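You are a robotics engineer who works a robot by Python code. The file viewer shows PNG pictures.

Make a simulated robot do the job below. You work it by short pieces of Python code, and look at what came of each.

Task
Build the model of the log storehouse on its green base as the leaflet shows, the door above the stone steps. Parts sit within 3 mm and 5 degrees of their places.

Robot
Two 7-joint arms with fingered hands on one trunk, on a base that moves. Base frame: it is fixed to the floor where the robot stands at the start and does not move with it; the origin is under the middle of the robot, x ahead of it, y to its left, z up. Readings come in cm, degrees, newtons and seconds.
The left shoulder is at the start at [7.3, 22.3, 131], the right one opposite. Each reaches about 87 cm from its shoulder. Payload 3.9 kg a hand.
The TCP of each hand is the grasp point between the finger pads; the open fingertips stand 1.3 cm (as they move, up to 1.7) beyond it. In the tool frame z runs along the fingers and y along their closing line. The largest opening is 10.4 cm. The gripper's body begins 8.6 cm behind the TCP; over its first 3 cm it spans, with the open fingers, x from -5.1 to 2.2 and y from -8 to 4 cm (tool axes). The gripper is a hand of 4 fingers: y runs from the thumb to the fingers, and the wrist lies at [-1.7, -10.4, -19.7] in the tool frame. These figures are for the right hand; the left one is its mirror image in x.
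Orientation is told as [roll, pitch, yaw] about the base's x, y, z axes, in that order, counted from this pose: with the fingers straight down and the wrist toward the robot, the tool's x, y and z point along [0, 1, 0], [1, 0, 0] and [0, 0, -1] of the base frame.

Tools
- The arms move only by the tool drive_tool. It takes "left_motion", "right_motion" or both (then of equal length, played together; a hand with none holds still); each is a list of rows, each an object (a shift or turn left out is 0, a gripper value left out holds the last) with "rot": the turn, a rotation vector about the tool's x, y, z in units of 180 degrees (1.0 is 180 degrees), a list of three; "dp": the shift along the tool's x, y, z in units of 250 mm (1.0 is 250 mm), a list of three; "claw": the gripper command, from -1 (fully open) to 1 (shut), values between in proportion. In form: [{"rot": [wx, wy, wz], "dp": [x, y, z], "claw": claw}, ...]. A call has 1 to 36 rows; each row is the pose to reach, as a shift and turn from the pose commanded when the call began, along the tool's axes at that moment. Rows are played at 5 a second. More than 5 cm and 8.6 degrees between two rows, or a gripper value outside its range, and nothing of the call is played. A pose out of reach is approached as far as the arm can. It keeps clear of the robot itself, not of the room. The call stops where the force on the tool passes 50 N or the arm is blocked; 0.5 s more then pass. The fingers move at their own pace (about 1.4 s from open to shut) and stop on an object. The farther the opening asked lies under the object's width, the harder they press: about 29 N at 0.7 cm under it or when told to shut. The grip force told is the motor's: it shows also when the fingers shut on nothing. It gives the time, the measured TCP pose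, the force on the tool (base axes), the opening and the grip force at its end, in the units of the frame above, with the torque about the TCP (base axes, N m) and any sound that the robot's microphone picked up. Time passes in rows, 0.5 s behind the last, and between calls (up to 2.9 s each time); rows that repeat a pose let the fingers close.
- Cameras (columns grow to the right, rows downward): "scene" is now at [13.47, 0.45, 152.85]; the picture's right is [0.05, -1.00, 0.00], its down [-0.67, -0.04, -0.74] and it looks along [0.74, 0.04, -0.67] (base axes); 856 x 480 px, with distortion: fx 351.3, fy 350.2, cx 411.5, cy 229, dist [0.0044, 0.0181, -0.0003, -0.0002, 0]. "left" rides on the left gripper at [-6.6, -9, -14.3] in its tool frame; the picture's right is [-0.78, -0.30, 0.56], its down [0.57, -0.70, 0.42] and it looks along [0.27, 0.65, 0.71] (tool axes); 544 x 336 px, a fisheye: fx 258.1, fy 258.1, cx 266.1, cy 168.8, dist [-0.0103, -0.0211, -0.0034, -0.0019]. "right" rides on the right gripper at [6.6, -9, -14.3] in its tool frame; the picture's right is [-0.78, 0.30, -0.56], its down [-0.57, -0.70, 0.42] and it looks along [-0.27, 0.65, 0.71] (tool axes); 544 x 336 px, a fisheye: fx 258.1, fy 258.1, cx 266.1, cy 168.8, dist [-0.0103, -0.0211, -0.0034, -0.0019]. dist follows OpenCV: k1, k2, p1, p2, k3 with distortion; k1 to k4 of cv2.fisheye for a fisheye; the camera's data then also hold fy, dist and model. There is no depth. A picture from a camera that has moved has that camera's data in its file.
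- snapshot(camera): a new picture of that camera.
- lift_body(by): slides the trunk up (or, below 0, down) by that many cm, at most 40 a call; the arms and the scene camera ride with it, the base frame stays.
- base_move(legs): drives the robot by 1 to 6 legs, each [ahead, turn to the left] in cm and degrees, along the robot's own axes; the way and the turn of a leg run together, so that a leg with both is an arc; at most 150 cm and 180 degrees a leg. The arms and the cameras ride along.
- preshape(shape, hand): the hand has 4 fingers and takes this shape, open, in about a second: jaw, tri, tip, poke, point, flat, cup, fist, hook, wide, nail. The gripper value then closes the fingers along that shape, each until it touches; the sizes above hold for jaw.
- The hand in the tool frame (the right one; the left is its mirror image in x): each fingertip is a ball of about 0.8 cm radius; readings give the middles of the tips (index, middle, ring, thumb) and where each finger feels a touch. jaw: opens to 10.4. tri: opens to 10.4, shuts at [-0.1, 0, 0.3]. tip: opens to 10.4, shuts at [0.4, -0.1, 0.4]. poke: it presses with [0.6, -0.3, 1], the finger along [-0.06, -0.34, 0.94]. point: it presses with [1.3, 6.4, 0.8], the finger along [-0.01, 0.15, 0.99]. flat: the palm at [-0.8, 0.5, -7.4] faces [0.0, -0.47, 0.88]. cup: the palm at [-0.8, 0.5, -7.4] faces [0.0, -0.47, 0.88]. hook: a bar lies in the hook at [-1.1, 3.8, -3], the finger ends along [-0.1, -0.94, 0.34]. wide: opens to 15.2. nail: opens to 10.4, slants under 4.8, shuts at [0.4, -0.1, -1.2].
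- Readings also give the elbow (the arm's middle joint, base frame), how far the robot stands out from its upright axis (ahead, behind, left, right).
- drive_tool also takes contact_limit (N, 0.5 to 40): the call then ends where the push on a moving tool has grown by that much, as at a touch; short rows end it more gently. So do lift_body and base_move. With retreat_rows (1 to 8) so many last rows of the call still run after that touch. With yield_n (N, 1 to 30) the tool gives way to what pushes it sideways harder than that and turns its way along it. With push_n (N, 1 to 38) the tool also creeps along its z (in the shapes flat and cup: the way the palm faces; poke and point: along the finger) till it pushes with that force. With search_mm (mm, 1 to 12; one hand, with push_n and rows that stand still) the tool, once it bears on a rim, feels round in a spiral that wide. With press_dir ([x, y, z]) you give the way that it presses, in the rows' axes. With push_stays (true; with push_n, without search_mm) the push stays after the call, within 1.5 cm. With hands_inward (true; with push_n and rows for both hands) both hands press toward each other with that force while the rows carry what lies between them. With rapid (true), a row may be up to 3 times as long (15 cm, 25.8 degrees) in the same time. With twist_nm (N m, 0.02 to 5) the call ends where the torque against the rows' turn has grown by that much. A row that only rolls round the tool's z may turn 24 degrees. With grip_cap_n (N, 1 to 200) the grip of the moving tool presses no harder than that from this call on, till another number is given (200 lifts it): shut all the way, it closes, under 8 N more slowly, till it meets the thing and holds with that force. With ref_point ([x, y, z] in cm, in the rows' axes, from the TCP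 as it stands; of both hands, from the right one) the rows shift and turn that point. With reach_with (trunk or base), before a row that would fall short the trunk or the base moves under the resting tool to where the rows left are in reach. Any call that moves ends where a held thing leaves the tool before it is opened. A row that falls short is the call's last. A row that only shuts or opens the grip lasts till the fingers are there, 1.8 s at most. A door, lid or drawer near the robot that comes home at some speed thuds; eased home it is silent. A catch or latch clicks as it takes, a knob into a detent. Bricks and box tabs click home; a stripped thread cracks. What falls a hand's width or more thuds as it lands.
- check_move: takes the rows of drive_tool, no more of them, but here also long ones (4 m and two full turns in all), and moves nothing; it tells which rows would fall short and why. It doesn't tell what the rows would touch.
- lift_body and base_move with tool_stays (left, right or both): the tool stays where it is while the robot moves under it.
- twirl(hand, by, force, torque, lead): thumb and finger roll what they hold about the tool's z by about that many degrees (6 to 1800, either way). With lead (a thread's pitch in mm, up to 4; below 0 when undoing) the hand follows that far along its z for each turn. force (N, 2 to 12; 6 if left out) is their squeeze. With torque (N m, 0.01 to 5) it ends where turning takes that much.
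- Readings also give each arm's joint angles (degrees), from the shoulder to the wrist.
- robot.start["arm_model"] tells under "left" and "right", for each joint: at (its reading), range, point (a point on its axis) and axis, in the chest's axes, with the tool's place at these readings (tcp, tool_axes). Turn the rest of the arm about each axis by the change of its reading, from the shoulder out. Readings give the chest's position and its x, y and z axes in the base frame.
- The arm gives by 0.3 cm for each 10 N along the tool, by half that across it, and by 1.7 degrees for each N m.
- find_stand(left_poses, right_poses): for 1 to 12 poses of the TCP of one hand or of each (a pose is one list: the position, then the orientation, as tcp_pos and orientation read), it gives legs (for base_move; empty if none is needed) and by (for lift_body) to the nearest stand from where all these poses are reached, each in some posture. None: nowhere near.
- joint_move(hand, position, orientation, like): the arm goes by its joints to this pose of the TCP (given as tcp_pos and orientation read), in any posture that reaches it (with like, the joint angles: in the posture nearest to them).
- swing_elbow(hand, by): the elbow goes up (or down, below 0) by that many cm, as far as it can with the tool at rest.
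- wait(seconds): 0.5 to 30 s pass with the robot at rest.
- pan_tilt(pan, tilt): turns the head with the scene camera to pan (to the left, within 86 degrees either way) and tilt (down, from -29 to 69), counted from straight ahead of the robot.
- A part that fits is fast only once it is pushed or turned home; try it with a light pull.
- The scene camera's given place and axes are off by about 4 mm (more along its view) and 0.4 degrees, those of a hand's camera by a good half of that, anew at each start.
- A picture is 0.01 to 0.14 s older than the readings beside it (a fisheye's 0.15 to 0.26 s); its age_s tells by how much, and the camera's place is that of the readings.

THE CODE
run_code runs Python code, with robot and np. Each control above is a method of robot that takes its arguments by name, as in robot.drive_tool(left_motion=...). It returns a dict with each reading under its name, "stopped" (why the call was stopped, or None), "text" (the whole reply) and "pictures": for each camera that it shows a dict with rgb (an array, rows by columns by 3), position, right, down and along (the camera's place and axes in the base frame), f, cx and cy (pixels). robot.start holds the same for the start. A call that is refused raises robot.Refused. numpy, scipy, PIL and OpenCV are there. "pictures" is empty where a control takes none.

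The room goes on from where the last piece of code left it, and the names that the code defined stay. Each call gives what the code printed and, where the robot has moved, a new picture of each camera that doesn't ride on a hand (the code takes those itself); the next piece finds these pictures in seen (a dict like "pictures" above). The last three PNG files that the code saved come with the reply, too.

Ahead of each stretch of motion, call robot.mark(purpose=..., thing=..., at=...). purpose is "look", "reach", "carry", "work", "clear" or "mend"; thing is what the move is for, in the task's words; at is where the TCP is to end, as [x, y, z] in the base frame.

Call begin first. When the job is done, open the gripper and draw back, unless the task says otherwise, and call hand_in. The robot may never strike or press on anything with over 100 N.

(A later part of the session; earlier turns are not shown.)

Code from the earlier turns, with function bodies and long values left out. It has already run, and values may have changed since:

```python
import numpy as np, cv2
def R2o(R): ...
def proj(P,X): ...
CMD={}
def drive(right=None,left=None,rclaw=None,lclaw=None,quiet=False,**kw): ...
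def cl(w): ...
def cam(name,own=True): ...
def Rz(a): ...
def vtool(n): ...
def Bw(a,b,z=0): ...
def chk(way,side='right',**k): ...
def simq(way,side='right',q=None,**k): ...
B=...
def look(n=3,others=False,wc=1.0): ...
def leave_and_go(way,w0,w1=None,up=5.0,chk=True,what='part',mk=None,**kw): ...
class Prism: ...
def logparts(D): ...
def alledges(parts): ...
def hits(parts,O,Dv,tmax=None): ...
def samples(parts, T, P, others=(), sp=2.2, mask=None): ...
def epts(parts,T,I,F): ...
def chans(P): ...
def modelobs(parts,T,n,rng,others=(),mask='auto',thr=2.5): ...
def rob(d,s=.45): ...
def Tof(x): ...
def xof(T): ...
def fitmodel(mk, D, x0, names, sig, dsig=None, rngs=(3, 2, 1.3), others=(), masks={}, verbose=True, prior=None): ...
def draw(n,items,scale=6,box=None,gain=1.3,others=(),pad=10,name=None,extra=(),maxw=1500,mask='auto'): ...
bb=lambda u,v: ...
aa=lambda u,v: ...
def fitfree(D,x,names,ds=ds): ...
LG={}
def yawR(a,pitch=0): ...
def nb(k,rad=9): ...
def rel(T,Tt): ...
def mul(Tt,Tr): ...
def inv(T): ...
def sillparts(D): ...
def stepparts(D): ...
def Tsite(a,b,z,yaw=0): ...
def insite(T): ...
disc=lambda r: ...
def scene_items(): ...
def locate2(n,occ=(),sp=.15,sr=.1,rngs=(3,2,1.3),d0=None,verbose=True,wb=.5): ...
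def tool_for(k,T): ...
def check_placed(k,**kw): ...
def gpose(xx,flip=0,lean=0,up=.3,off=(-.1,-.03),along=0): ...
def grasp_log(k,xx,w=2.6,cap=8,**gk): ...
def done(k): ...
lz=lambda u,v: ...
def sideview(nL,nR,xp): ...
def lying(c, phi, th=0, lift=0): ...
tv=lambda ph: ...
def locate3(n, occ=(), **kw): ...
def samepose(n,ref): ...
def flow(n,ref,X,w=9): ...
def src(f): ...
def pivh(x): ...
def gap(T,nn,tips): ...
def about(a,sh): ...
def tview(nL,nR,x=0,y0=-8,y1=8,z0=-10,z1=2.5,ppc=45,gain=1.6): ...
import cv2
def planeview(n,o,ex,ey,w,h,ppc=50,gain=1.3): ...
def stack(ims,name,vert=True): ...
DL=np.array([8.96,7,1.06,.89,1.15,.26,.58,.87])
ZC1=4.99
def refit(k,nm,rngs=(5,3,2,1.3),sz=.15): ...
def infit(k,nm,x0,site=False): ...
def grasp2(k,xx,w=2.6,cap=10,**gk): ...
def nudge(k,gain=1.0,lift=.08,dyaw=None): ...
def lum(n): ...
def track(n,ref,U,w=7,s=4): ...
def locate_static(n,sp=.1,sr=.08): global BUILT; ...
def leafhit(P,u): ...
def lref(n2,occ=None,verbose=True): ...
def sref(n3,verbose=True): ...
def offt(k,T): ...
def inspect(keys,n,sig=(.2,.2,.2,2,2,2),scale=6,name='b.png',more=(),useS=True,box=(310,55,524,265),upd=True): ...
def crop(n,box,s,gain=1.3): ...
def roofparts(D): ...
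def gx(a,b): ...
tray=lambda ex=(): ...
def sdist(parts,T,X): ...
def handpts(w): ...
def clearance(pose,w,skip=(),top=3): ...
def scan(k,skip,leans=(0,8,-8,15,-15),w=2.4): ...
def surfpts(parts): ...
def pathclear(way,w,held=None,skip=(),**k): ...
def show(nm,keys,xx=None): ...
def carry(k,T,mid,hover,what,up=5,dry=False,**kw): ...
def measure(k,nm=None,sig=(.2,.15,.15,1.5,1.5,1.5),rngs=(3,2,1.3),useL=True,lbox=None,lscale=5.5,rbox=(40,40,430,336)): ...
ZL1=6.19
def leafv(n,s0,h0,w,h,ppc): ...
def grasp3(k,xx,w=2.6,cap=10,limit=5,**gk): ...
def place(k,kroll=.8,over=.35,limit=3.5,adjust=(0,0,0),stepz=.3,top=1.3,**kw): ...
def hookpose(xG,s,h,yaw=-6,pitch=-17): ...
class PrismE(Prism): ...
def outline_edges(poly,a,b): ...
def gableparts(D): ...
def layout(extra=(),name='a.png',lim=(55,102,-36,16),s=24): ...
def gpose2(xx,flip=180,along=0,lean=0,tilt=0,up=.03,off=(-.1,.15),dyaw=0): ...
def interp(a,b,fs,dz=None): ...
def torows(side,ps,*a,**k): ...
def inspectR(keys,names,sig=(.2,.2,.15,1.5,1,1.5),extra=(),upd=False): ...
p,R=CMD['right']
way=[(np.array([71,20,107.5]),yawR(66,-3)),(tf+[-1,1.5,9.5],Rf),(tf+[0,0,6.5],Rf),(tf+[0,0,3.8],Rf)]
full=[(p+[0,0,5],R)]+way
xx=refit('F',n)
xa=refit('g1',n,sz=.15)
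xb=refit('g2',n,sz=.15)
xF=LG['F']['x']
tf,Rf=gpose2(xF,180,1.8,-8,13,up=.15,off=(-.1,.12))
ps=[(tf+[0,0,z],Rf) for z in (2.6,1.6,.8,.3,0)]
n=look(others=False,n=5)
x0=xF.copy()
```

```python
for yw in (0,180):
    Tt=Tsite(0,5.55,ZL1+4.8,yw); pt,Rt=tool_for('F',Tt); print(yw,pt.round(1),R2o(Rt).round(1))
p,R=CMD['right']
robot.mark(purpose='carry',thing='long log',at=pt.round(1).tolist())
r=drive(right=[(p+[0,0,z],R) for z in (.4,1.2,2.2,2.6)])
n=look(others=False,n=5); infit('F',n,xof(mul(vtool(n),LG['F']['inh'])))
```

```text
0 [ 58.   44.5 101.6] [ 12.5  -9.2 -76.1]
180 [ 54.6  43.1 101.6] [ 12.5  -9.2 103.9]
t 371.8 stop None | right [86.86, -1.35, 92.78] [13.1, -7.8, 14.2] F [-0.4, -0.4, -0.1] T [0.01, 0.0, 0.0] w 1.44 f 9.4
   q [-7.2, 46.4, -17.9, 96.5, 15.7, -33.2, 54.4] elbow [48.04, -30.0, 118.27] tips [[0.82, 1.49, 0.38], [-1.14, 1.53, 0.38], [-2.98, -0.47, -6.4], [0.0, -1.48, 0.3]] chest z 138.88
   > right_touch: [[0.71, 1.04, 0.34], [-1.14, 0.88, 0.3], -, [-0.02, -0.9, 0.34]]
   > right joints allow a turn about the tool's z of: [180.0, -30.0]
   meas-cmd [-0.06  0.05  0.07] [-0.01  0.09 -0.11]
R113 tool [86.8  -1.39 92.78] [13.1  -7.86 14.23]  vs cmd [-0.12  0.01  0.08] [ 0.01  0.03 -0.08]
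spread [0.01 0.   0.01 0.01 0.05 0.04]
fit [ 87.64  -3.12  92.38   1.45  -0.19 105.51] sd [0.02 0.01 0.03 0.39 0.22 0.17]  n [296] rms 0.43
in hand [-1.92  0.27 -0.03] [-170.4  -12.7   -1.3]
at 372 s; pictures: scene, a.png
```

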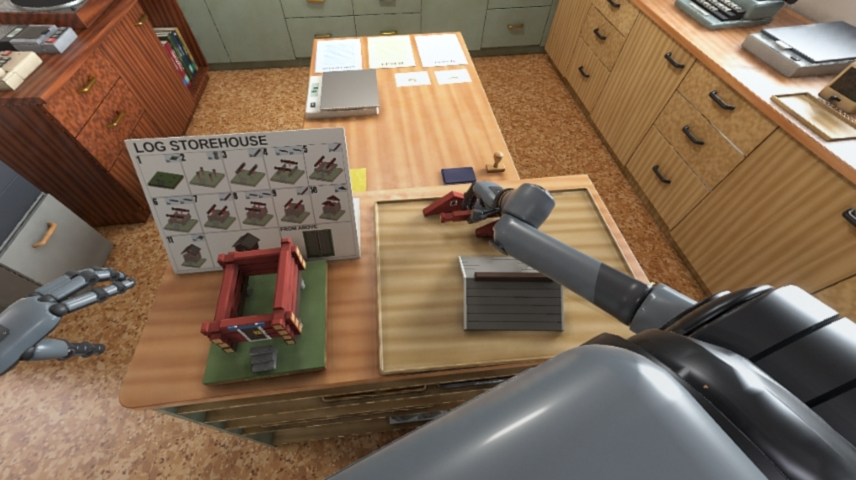

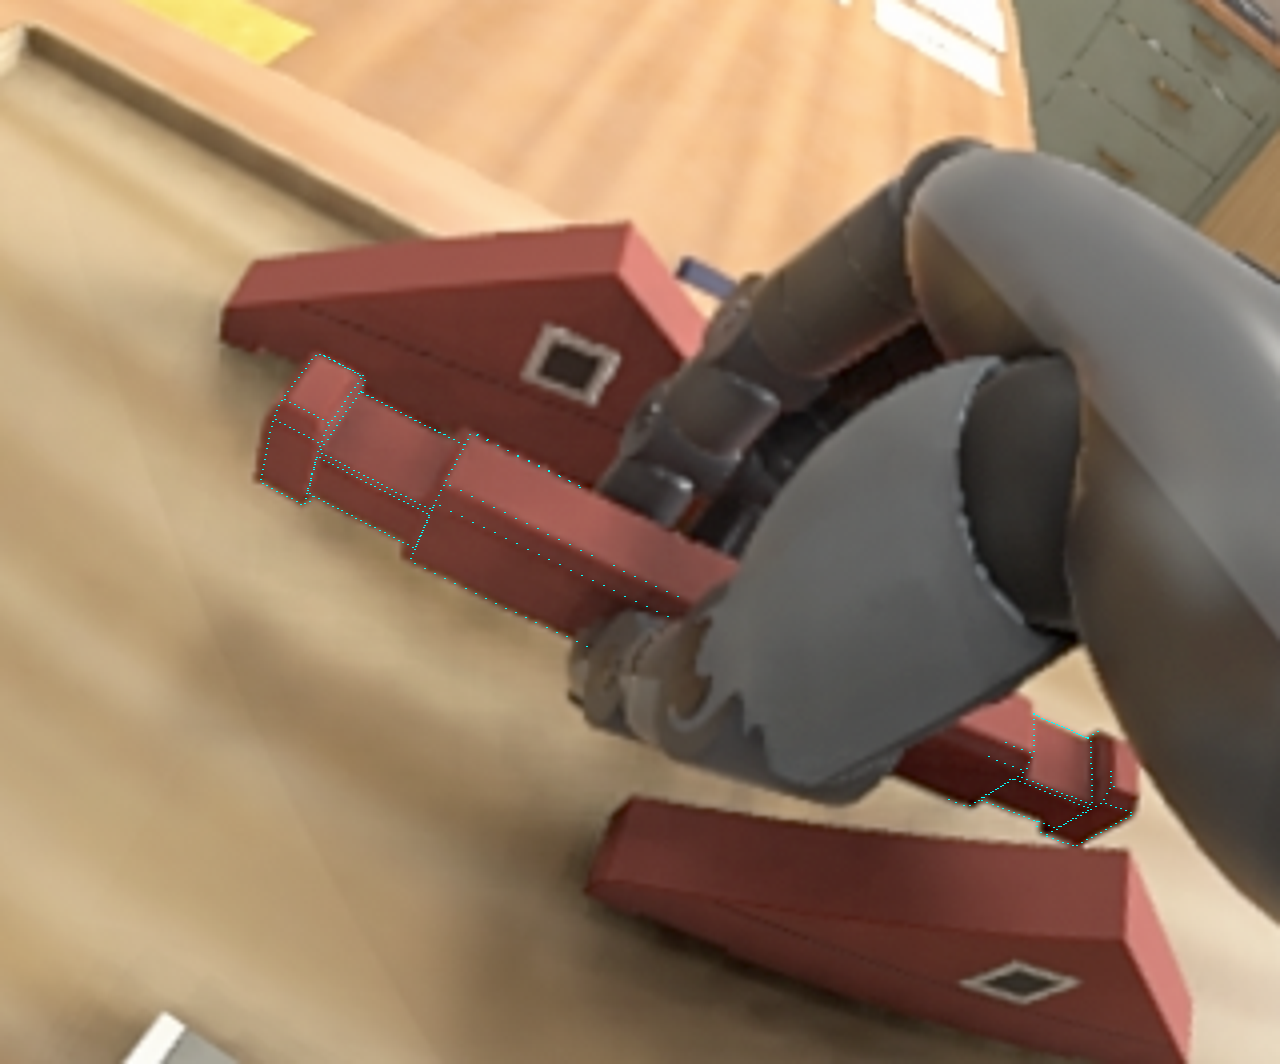

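```python
Tt=Tsite(0,5.56,ZL1+4.8,180.2); p,R=CMD['right']
mid=[(np.array([80,9,103.]),Rz(22)@R),(np.array([65,28,108.5]),Rz(70)@R)]
w_=carry('F',Tt,mid,1.9,'long log',up=4.8,dry=True,step=4.4); print(simq(w_)[::3].round(0))
r=carry('F',Tt,mid,1.9,'long log',up=4.8,step=4.4)
n=measure('F')
```

```text
clear [(0.8, 'E', 'held', '43/44'), (0.9, 'H', 'held', '43/44'), (1.8, 'g1', 'index', '0/44'), (1.9, 'G', 'held', '43/44'), (1.9, 'g2', 'held', '0/44')]
19 rows
[[ -8.  48. -17.  99.  17. -35.  55.   0.  48. -31. 119.]
 [ -5.  57. -21. 114.  28. -40.  49.   0.  51. -32. 122.]
 [  7.  61. -30. 120.  41. -42.  35.   0.  55. -30. 124.]
 [ 23.  56. -40. 120.  57. -47.  18.   0.  60. -25. 124.]
 [ 37.  42. -49. 111.  65. -52.   6.   0.  62. -15. 123.]
 [ 48.  24. -56.  93.  70. -52.  -6.   0.  61.  -5. 122.]]
clear [(0.8, 'E', 'held', '43/44'), (0.9, 'H', 'held', '43/44'), (1.8, 'g1', 'index', '0/44'), (1.9, 'G', 'held', '43/44'), (1.9, 'g2', 'held', '0/44')]
t 375.8 stop None | right [54.61, 43.23, 103.55] [13.0, -9.3, 104.3] F [0.0, -1.0, -0.5] T [0.0, 0.01, -0.01] w 1.29 f 9.9
   q [48.8, 21.1, -58.9, 87.8, 72.0, -48.9, -9.4] elbow [60.63, -3.34, 122.33] tips [[0.82, 1.49, 0.38], [-1.06, 1.56, 0.31], [-2.96, -0.43, -6.33], [0.0, -1.48, 0.3]] chest z 138.88
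   > left_mean force: [-0.14, 0.09, -0.16]
   > right_mean force: [0.05, 0.35, -0.6]
   > right_touch: [[0.77, 0.87, 0.32], [-1.05, 0.86, 0.3], -, [0.0, -0.94, 0.44]]
   > right joints allow a turn about the tool's z of: [120.0, -60.0]
   meas-cmd [ 0.06  0.19 -0.08] [-0.02  0.05 -0.13]
R114 tool [ 54.64  43.13 103.52] [ 13.11  -9.22 104.21]  vs cmd [ 0.09  0.08 -0.11] [-0.13  0.13 -0.2 ]
coarse [ 0.1  0.1 -0.2] R114 loc shift [-0.07 -0.07  0.07] rot [ 0.06 -0.23  0.03] sd [0.02 0.02 0.02] n 9 977 rms 0.38
fit [  56.41   43.83  103.14   -1.17   -0.4  -165.37] sd [0.01 0.01 0.01 0.4  0.07 0.07]  n [293, 212] rms 0.49
in hand [-1.88  0.15 -0.07] | off (a,b,z,ang) [ 0.12 -0.03  1.77 -1.17 -0.4  -1.06] | right cam only [ 0.06 -0.04  1.79 -0.61  0.09 -1.49]
at 376 s; pictures: scene, a.png, b.png
```

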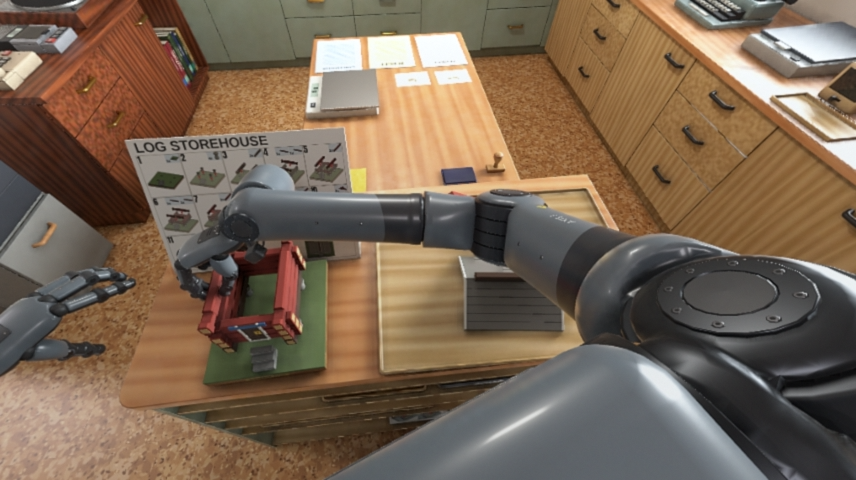

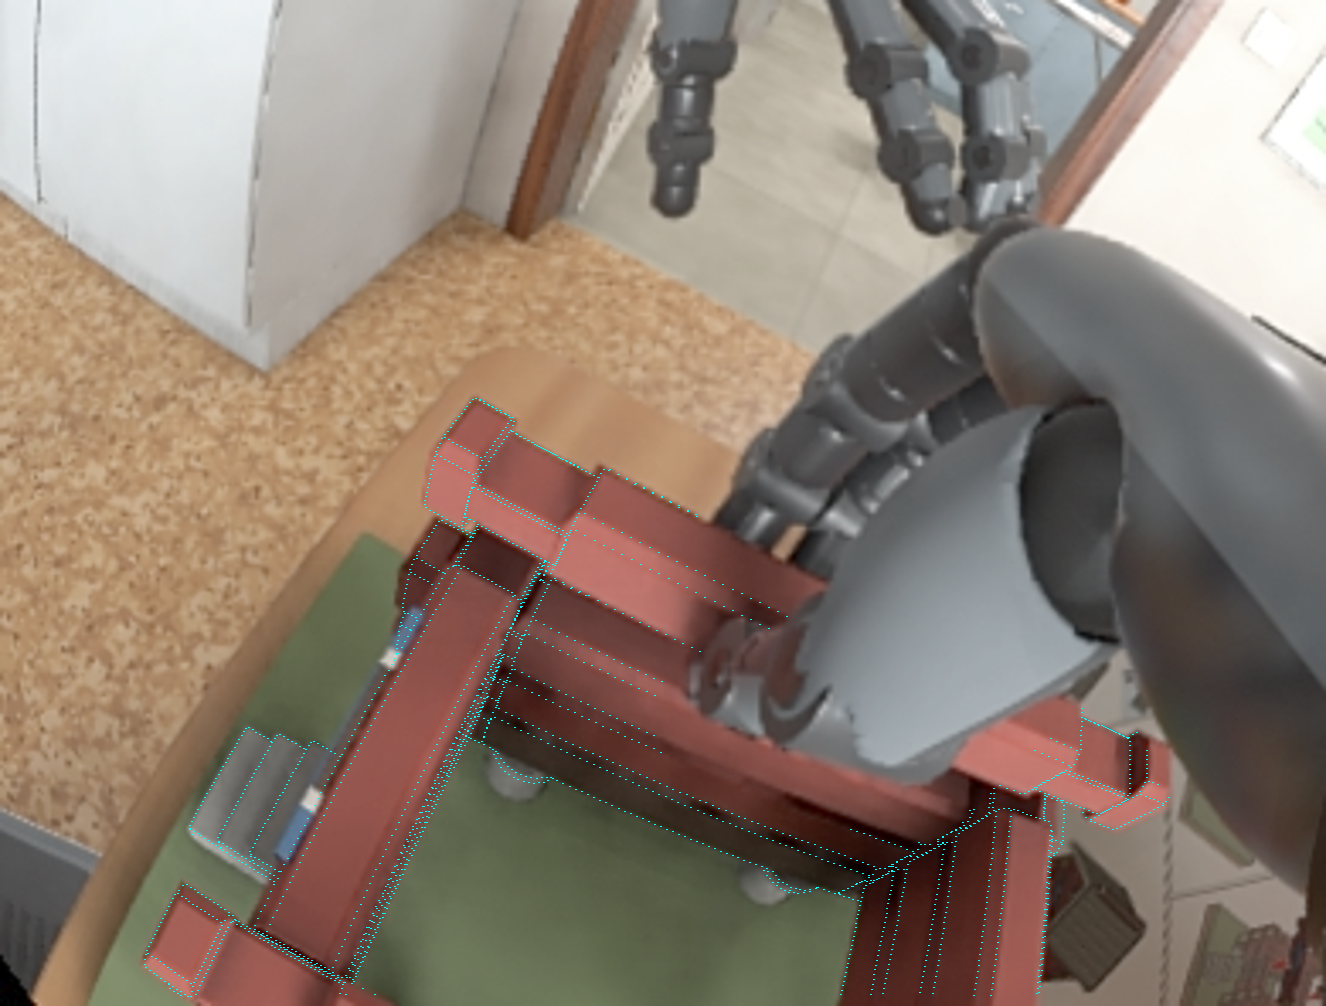

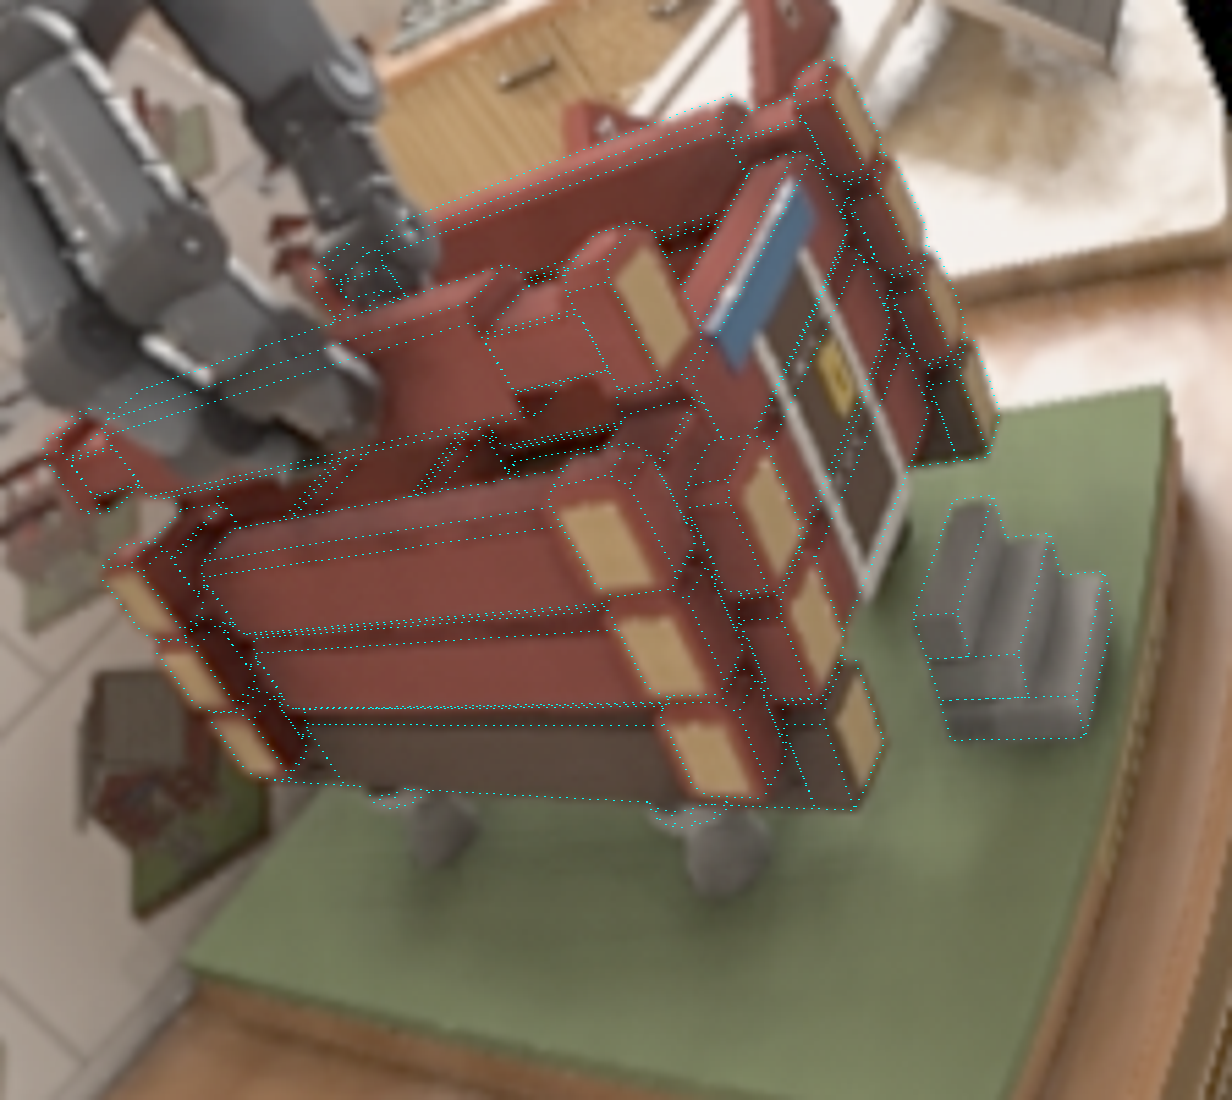

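```python
r=place('F')
n=check_placed('F')
inspectR(['E','H','K'],[n,'L'+n[1:]],extra=[(LG['F']['parts'],LG['F']['now'])])
```

```text
t 378.2 stop stopped in row 9 (right hand): the force on the tool changed by as much as was asked; the commanded pose now lies on the row's line, as far along as the tool got | right [54.58, 43.1, 101.79] [12.7, -8.3, 105.3] F [0.8, 0.0, 1.6] T [-0.01, -0.01, 0.02] w 1.29 f 10.0
   q [48.7, 19.9, -59.8, 85.1, 72.5, -48.8, -11.9] elbow [60.19, -2.85, 121.95] tips [[0.82, 1.49, 0.38], [-1.06, 1.56, 0.31], [-2.96, -0.43, -6.33], [0.07, -1.45, 0.3]] chest z 138.92
   > right_touch: [[0.89, 0.98, 0.27], [-1.09, 0.88, 0.32], -, [0.03, -0.99, 0.42]]
   > right joints allow a turn about the tool's z of: [110.0, -50.0]
   > stopped in row 9 (right hand): the force on the tool changed by as much as was asked; the commanded pose now lies on the row's line, as far along as the tool got
   meas-cmd [ 0.02 -0.05  0.46] [-0.05  0.24 -0.08]
   (synced)
R115 tool [ 54.53  43.09 101.79] [ 12.74  -8.23 105.27]  vs cmd [-0.05 -0.01 -0.  ] [-0.08  0.02 -0.02]
coarse [ 0.1 -0.  -0.1] R115 loc shift [-0.08  0.11 -0.05] rot [-0.12 -0.19 -0.07] sd [0.02 0.02 0.02] n 11 978 rms 0.4
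fit [  56.37   43.8   101.37    0.53   -0.42 -164.3 ] sd [0.01 0.01 0.01 0.42 0.08 0.07]  n [293, 199] rms 0.52
in hand [-1.85  0.12 -0.14] | off (a,b,z,ang) [ 0.07 -0.05  0.    0.53 -0.42 -0.  ] | right cam only [ 0.01  0.01 -0.07  0.59  0.79 -1.  ]
E at [-7.04 -0.01  9.92  0.99  0.22 89.79]
H at [ 6.91  0.31  9.89  0.01  0.26 90.26]
K at [  0.02  -5.38  11.09   0.52   0.32 179.86]
at 378 s; pictures: scene, a.png, b.png
```

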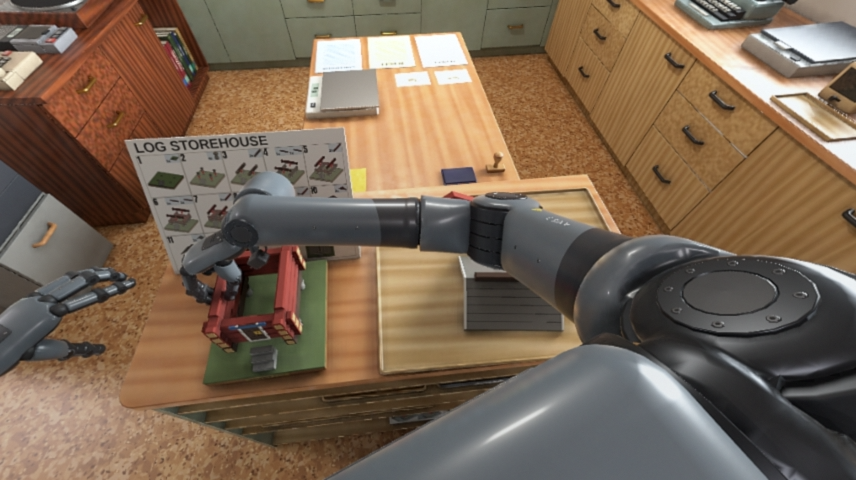

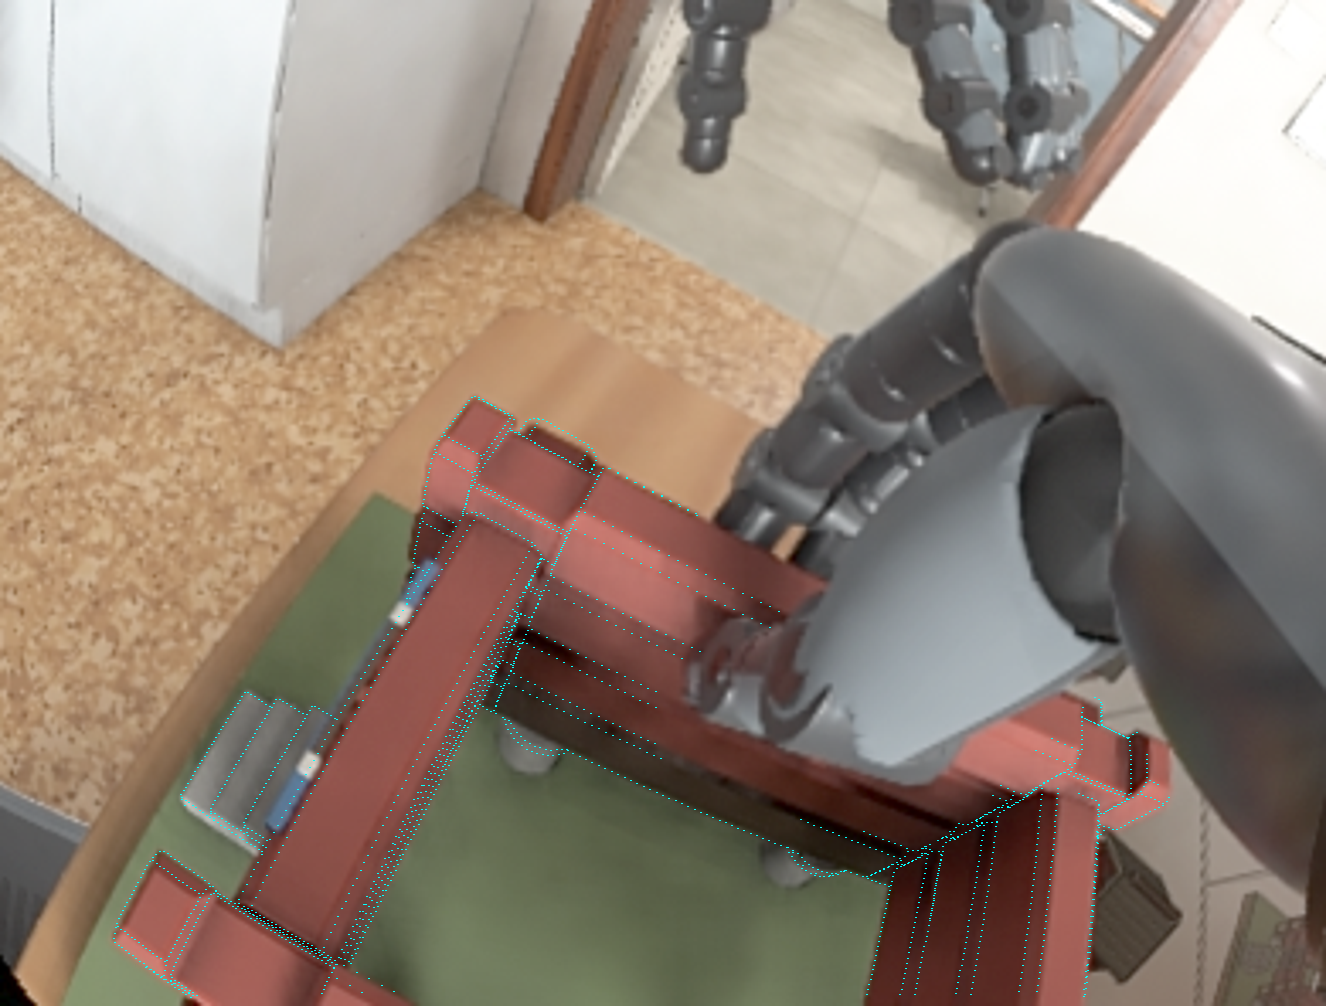

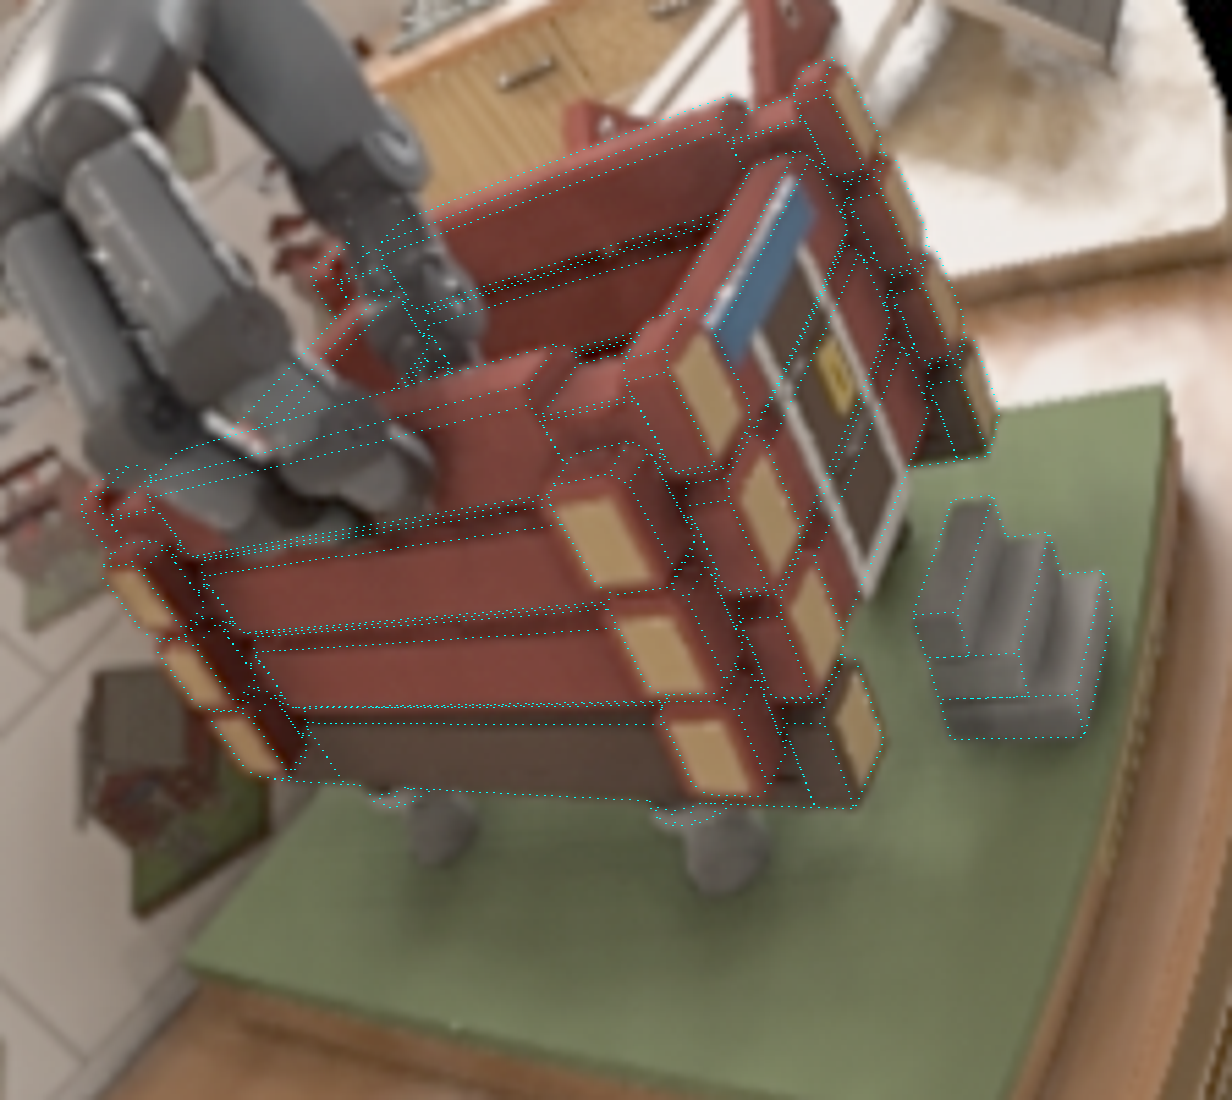

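```python
done('F')
ZK={'D':ZC1,'I':ZC1,'J':ZC1+2.4,'M':ZC1+2.4,'E':ZC1+4.8,'H':ZC1+4.8}
def endview(nm,a0,side,ppc=60,w=4,z0=12,h=8.5):
    o=Bw(a0+side*w/2,side*7.46,z0); ex=Rz(B[3])@np.array([-side*1.,0,0]); return planeview(nm,o,ex,np.array([0,0,-1.]),w,h,ppc=ppc,gain=1.5)
stack([endview('R109',7,-1),endview('R110',7,-1),endview('R110',-7,-1),endview('L111',7,1),endview('L111',-7,1)],'a.png',vert=False)
def endfit(nm,k,side):
    a0=7 if k in 'IMH' else -7; z=ZK[k]; P=cam(nm); ppc=40
    U,V=np.meshgrid(np.arange(-1.05,1.05,1/ppc),np.arange(-1.1,1.1,1/ppc)); c=np.array([a0,side*7.46,z])
    for it in range(3):
        W=np.array([Bw(c[0],c[1],c[2])])+np.outer(U.ravel(),Rz(B[3])[:,0])+np.outer(V.ravel(),[0,0,1.])
        uv=proj(P,W).reshape(U.shape+(2,)).astype(np.float32); im=cv2.remap(P['rgb'],uv[...,0],uv[...,1],cv2.INTER_LINEAR).astype(float)
        g=im[...,1]-0.45*im[...,0]; lo,hi=np.percentile(g,[15,92]); m=np.clip((g-(lo+hi)/2)/(hi-lo)*4+.5,0,1)
        m*=(np.abs(U)<.85)&(np.abs(V)<1.0); du,dv=(m*U).sum()/m.sum(),(m*V).sum()/m.sum()
        X=np.array(Bw(c[0]+du,c[1],c[2]+dv)); C=np.array(P['position']); d=X-C; X2=C+d*((Bw(0,0,z)[2]-C[2])/d[2]); s=insite((X2,np.eye(3))); c=np.array([s[0],s[1],z])
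    return round(c[0],2),round(c[1]-side*7.46,2)
for k_ in 'IMHDJE':
    print(k_,[ (nm_,endfit(nm_,k_,s_)) for nm_,s_ in (('R109',-1),('R110',-1),('L105',1),('L111',1),('L115',1))])
```

```text
I [('R109', (np.float64(6.89), np.float64(-0.04))), ('R110', (np.float64(6.89), np.float64(-0.06))), ('L105', (np.float64(7.07), np.float64(0.14))), ('L111', (np.float64(7.06), np.float64(0.15))), ('L115', (np.float64(7.06), np.float64(0.14)))]
M [('R109', (np.float64(6.97), np.float64(0.1))), ('R110', (np.float64(6.98), np.float64(0.07))), ('L105', (np.float64(7.34), np.float64(0.14))), ('L111', (np.float64(7.34), np.float64(0.15))), ('L115', (np.float64(7.38), np.float64(0.12)))]
H [('R109', (np.float64(6.95), np.float64(0.06))), ('R110', (np.float64(6.99), np.float64(0.04))), ('L105', (np.float64(7.05), np.float64(0.31))), ('L111', (np.float64(7.11), np.float64(0.29))), ('L115', (np.float64(7.14), np.float64(0.23)))]
D [('R109', (np.float64(-7.09), np.float64(-0.03))), ('R110', (np.float64(-7.08), np.float64(-0.03))), ('L105', (np.float64(-6.99), np.float64(0.18))), ('L111', (np.float64(-7.0), np.float64(0.2))), ('L115', (np.float64(-6.99), np.float64(0.18)))]
J [('R109', (np.float64(-7.03), np.float64(0.01))), ('R110', (np.float64(-7.03), np.float64(0.0))), ('L105', (np.float64(-6.96), np.float64(0.16))), ('L111', (np.float64(-6.96), np.float64(0.18))), ('L115', (np.float64(-6.96), np.float64(0.2)))]
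E [('R109', (np.float64(-7.02), np.float64(-0.02))), ('R110', (np.float64(-6.99), np.float64(0.05))), ('L105', (np.float64(-7.01), np.float64(0.13))), ('L111', (np.float64(-7.01), np.float64(0.23))), ('L115', (np.float64(-6.91), np.float64(0.17)))]
at 378 s; pictures: a.png
```

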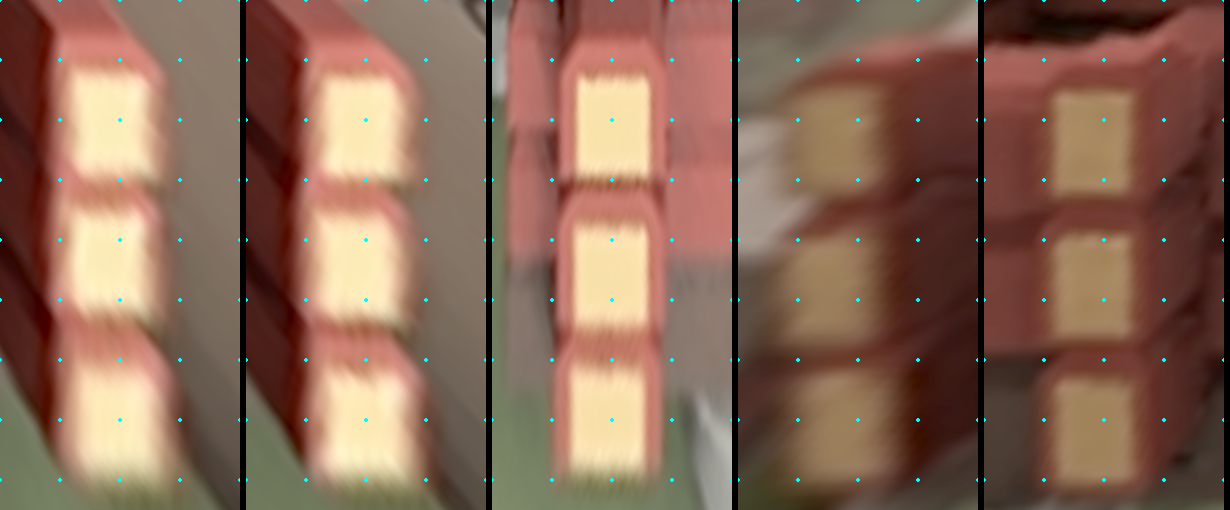

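```python
Tg=Tof(np.array([87.8,-10.5,88.7,0,0,13.9]))
ims=[]
for nm_ in ('R94','R95','R86','R87'):
    print(nm_,np.round(cam(nm_)['position'],1),(Tg[1].T@(np.array(cam(nm_)['position'])-Tg[0])).round(1))
for nm_ in ('R94','R95'):
    ims.append(planeview(nm_,Tg[0]+Tg[1]@[.9,-8,7],Tg[1][:,1],np.array([0,0,-1.]),16,8,ppc=40))
stack(ims+[crop('R94',(0,230,220,336),4)],'a.png')
def ggrasp(xx,h=4.0,off=(-.1,.15),flip=0):
    R=yawR(xx[5]+flip); return np.array(xx[:3])+[0,0,h]-R@np.array([off[0],off[1],.35]),R
for k_ in ('g1','g2'):
    for h in (3,3.5,4): print(k_,h,clearance(ggrasp(LG[k_]['x'],h),2.7,skip=()))
```

```text
R94 [ 89.9  -8.5 108.2] [ 2.5  1.4 19.5]
R95 [ 89.7  -8.3 104.6] [ 2.4  1.7 15.9]
R86 [ 89.3 -19.  107.9] [-0.6 -8.6 19.2]
R87 [ 89.3 -18.8 104.4] [-0.5 -8.5 15.7]
g1 3 [(0.33, 'g1', 'middle'), (6.63, 'g2', 'thumb'), (12.01, 'roof', 'thumb')]
g1 3.5 [(0.33, 'g1', 'middle'), (6.81, 'g2', 'thumb'), (12.2, 'roof', 'thumb')]
g1 4 [(0.33, 'g1', 'middle'), (6.99, 'g2', 'thumb'), (12.4, 'roof', 'thumb')]
g2 3 [(0.33, 'g2', 'middle'), (4.97, 'roof', 'thumb'), (6.65, 'g1', 'index')]
g2 3.5 [(0.33, 'g2', 'middle'), (5.2, 'roof', 'thumb'), (6.86, 'g1', 'index')]
g2 4 [(0.33, 'g2', 'middle'), (5.46, 'roof', 'thumb'), (7.09, 'g1', 'index')]
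at 378 s; pictures: a.png
```

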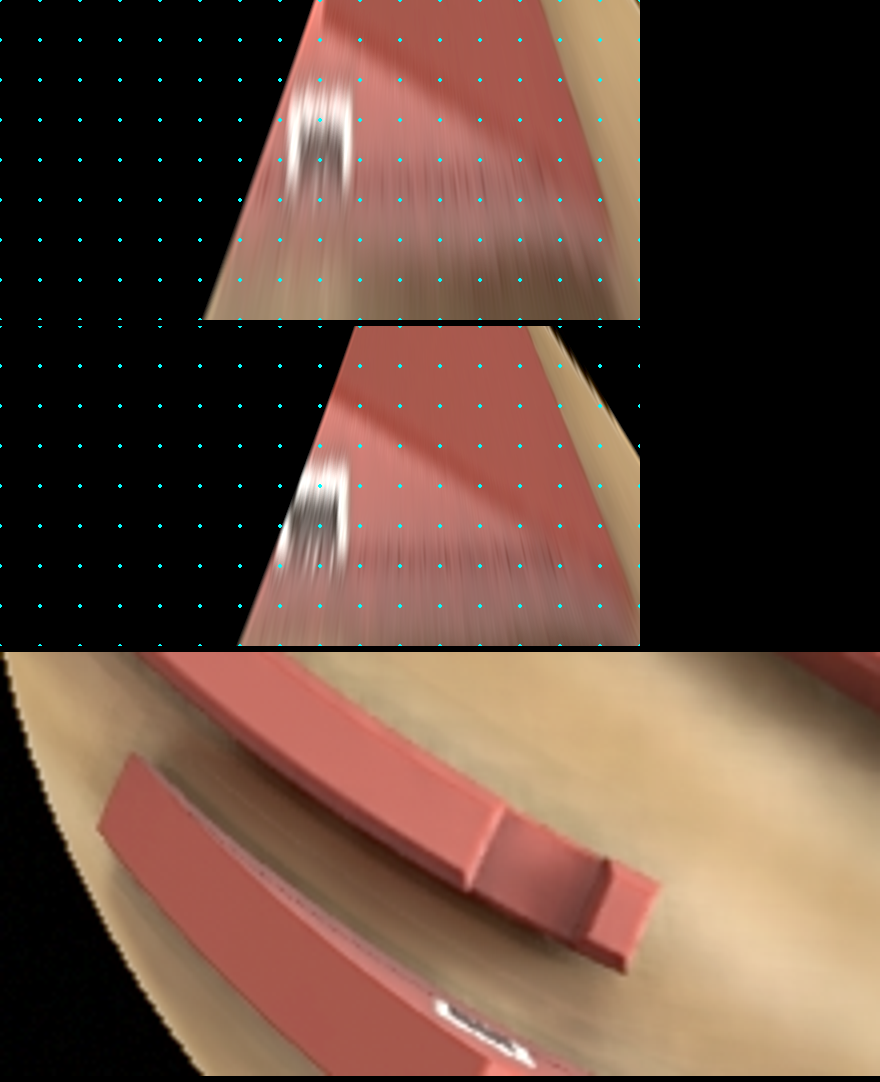

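```python
ZG=ZL1+4.8+.6-.28
p,R=CMD['right']
tg,Rg=ggrasp(LG['g1']['x'],3.8)
def gt(a,hv): return (Bw(a,0.03,ZG+3.8+.35+hv)-Rz(B[3])@[.15,0,0],yawR(15.5))
way=[(np.array([66,30,108.]),yawR(70,-4)),(tg+[-2,2,8],Rg),(tg+[0,0,4.5],Rg)]
full=[(p+[0,0,4.5],R)]+way
pathclear(full,2.6,skip=('F',),rnd=3); print(chk(full+[(tg,Rg)],rnd=3))
tg2,Rg2=ggrasp(LG['g2']['x'],3.8)
seq=full+[(tg,Rg),(tg+[0,0,6],Rg),(np.array([72,26,110.]),yawR(18)),gt(7,4),gt(7,0),gt(7,4.5),(np.array([72,20,110.]),yawR(15)),(tg2+[0,0,5],Rg2),(tg2,Rg2),(tg2+[0,0,9],Rg2),(np.array([62,22,110.]),yawR(15)),gt(-7,4),gt(-7,0),gt(-7,4)]
q_=simq(seq,step=3); print(q_[::3].round(0)); print(chk(seq,rnd=2))
```

```text
clear [(1.4, 'G', 'thumb', '0/43'), (1.9, 'g1', 'index', '42/43'), (2.9, 'E', 'index', '0/43'), (3.2, 'K', 'thumb', '8/43'), (3.4, 'A', 'thumb', '0/43')]
every row is in reach
right fingertips at the last pose, as now bent (base frame): [[92.5, 4.5, 92.2], [93.2, 2.8, 92.2], [92.3, 0.3, 98.9], [90.0, 2.7, 92.3]]
[[  49.   20.  -59.   86.   72.  -50.  -11.    0.   61.   -3.  122.]
 [  44.   31.  -57.  103.   55.  -54.   11.    0.   62.   -9.  122.]
 [  36.   39.  -53.  115.   35.  -61.   29.    0.   61.  -15.  121.]
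 [  28.   47.  -47.  117.   30.  -62.   37.    0.   60.  -20.  122.]
 [  22.   52.  -41.  115.   28.  -60.   41.    0.   59.  -24.  122.]
 [  17.   56.  -36.  110.   28.  -58.   46.    0.   58.  -26.  123.]
 [  16.   57.  -32.  101.   29.  -56.   49.    0.   58.  -27.  123.]
 [  16.   53.  -34.   88.   28.  -47.   47.    0.   57.  -26.  122.]
 [  16.   54.  -33.  101.   25.  -59.   53.    0.   58.  -26.  122.]
 [  20.   49.  -37.  109.   19.  -72.   61.    0.   58.  -23.  121.]
 [  27.   41.  -42.  112.   14.  -85.   67.    0.   59.  -18.  120.]
 [  35.   30.  -48.  110.   11.  -96.   73.    0.   60.  -11.  119.]
 [  43.   17.  -54.   98.    9.  -99.   79.    0.   58.   -3.  120.]
 [  49.    8.  -58.   85.    8.  -97.   84.    0.   56.    2.  121.]
 [  41.   19.  -53.  103.    8. -101.   79.    0.   58.   -5.  119.]
 [  31.   32.  -48.  116.    9.  -99.   75.    0.   59.  -13.  118.]
 [  20.   43.  -40.  123.   11.  -92.   71.    0.   57.  -21.  119.]
 [   7.   53.  -31.  124.   14.  -80.   68.    0.   54.  -28.  121.]
 [  -4.   59.  -23.  121.   17.  -67.   64.    0.   52.  -33.  123.]
 [ -12.   64.  -16.  113.   22.  -53.   59.    0.   50.  -35.  125.]
 [ -14.   63.  -16.  106.   23.  -46.   56.    0.   49.  -36.  125.]
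 [ -16.   68.  -11.  119.   26.  -56.   60.    0.   50.  -37.  127.]
 [  -9.   63.  -20.  128.   18.  -69.   67.    0.   51.  -34.  125.]
 [   2.   56.  -32.  133.   11.  -83.   72.    0.   53.  -30.  121.]
 [  14.   45.  -44.  133.    5.  -96.   76.    0.   55.  -23.  118.]
 [  24.   31.  -54.  128.    1. -107.   80.    0.   56.  -15.  116.]
 [  32.   17.  -61.  118.   -1. -113.   85.    0.   55.   -7.  116.]
 [  50.   11.  -72.  107.   14. -113.  103.    0.   57.    1.  121.]
 [  51.    9.  -73.  104.   15. -113.  103.    0.   57.    2.  121.]]
every row is in reach
right fingertips at the last pose, as now bent (base frame): [[52.1, 37.7, 109.5], [52.6, 35.8, 109.6], [51.3, 33.5, 116.3], [49.4, 36.2, 109.6]]
at 378 s; pictures: scene
```

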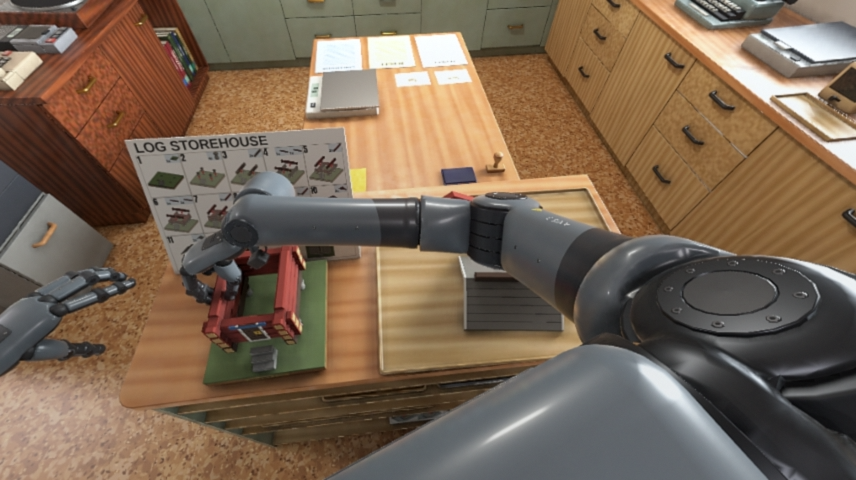

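```python
r=leave_and_go(way,2.6,2.9,up=4.5,what='long log',mk=('gable',tg.round(1)),rnd=3)
n=look(others=True,n=6); xx=refit('g1',n,sz=.2)
draw(n,[(LG['g1']['parts'],Tof(xx)),(LG['g2']['parts'],Tof(LG['g2']['x']))],3.2,box=(40,20,480,336),name='a.png',gain=1.3)
inspect(['K','F','E','H'],n)
```

```text
t 383.4 stop None | right [91.35, 3.25, 97.07] [0.5, 0.1, 23.3] F [0.1, -0.4, -0.4] T [-0.01, 0.02, -0.01] w 2.85 f 0.0
   q [16.5, 57.1, -35.3, 92.1, 30.7, -48.1, 48.1] elbow [57.99, -26.86, 123.32] tips [[0.89, 2.23, 0.37], [-1.12, 2.22, 0.25], [-2.95, -0.76, -5.38], [-0.02, -2.31, 0.32]] chest z 138.97
   > right joints allow a turn about the tool's z of: [130.0, -100.0]
   meas-cmd [-0.09  0.03 -0.16] [0.42 0.29 0.25]
R116 tool [91.33  3.26 97.03] [ 0.63  0.1  23.32]  vs cmd [-0.11  0.05 -0.2 ] [0.54 0.34 0.26]
fit [91.67  3.08 88.67  0.21  0.14 23.21] sd [0.03 0.02 0.07 0.33 0.19 0.16]  n [154] rms 0.3
K off (a,b,z, angles) [-0.02 -0.01  0.04 -0.05 -0.17 -0.85]
F off (a,b,z, angles) [ 0.15 -0.07  0.04  0.62 -0.1  -0.13]
E off (a,b,z, angles) [ 0.01  0.01  0.09  3.62 -0.25  0.13]
H off (a,b,z, angles) [-0.05  0.05  0.09 -1.18  0.53 -1.  ]
at 383 s; pictures: scene, a.png, b.png
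```

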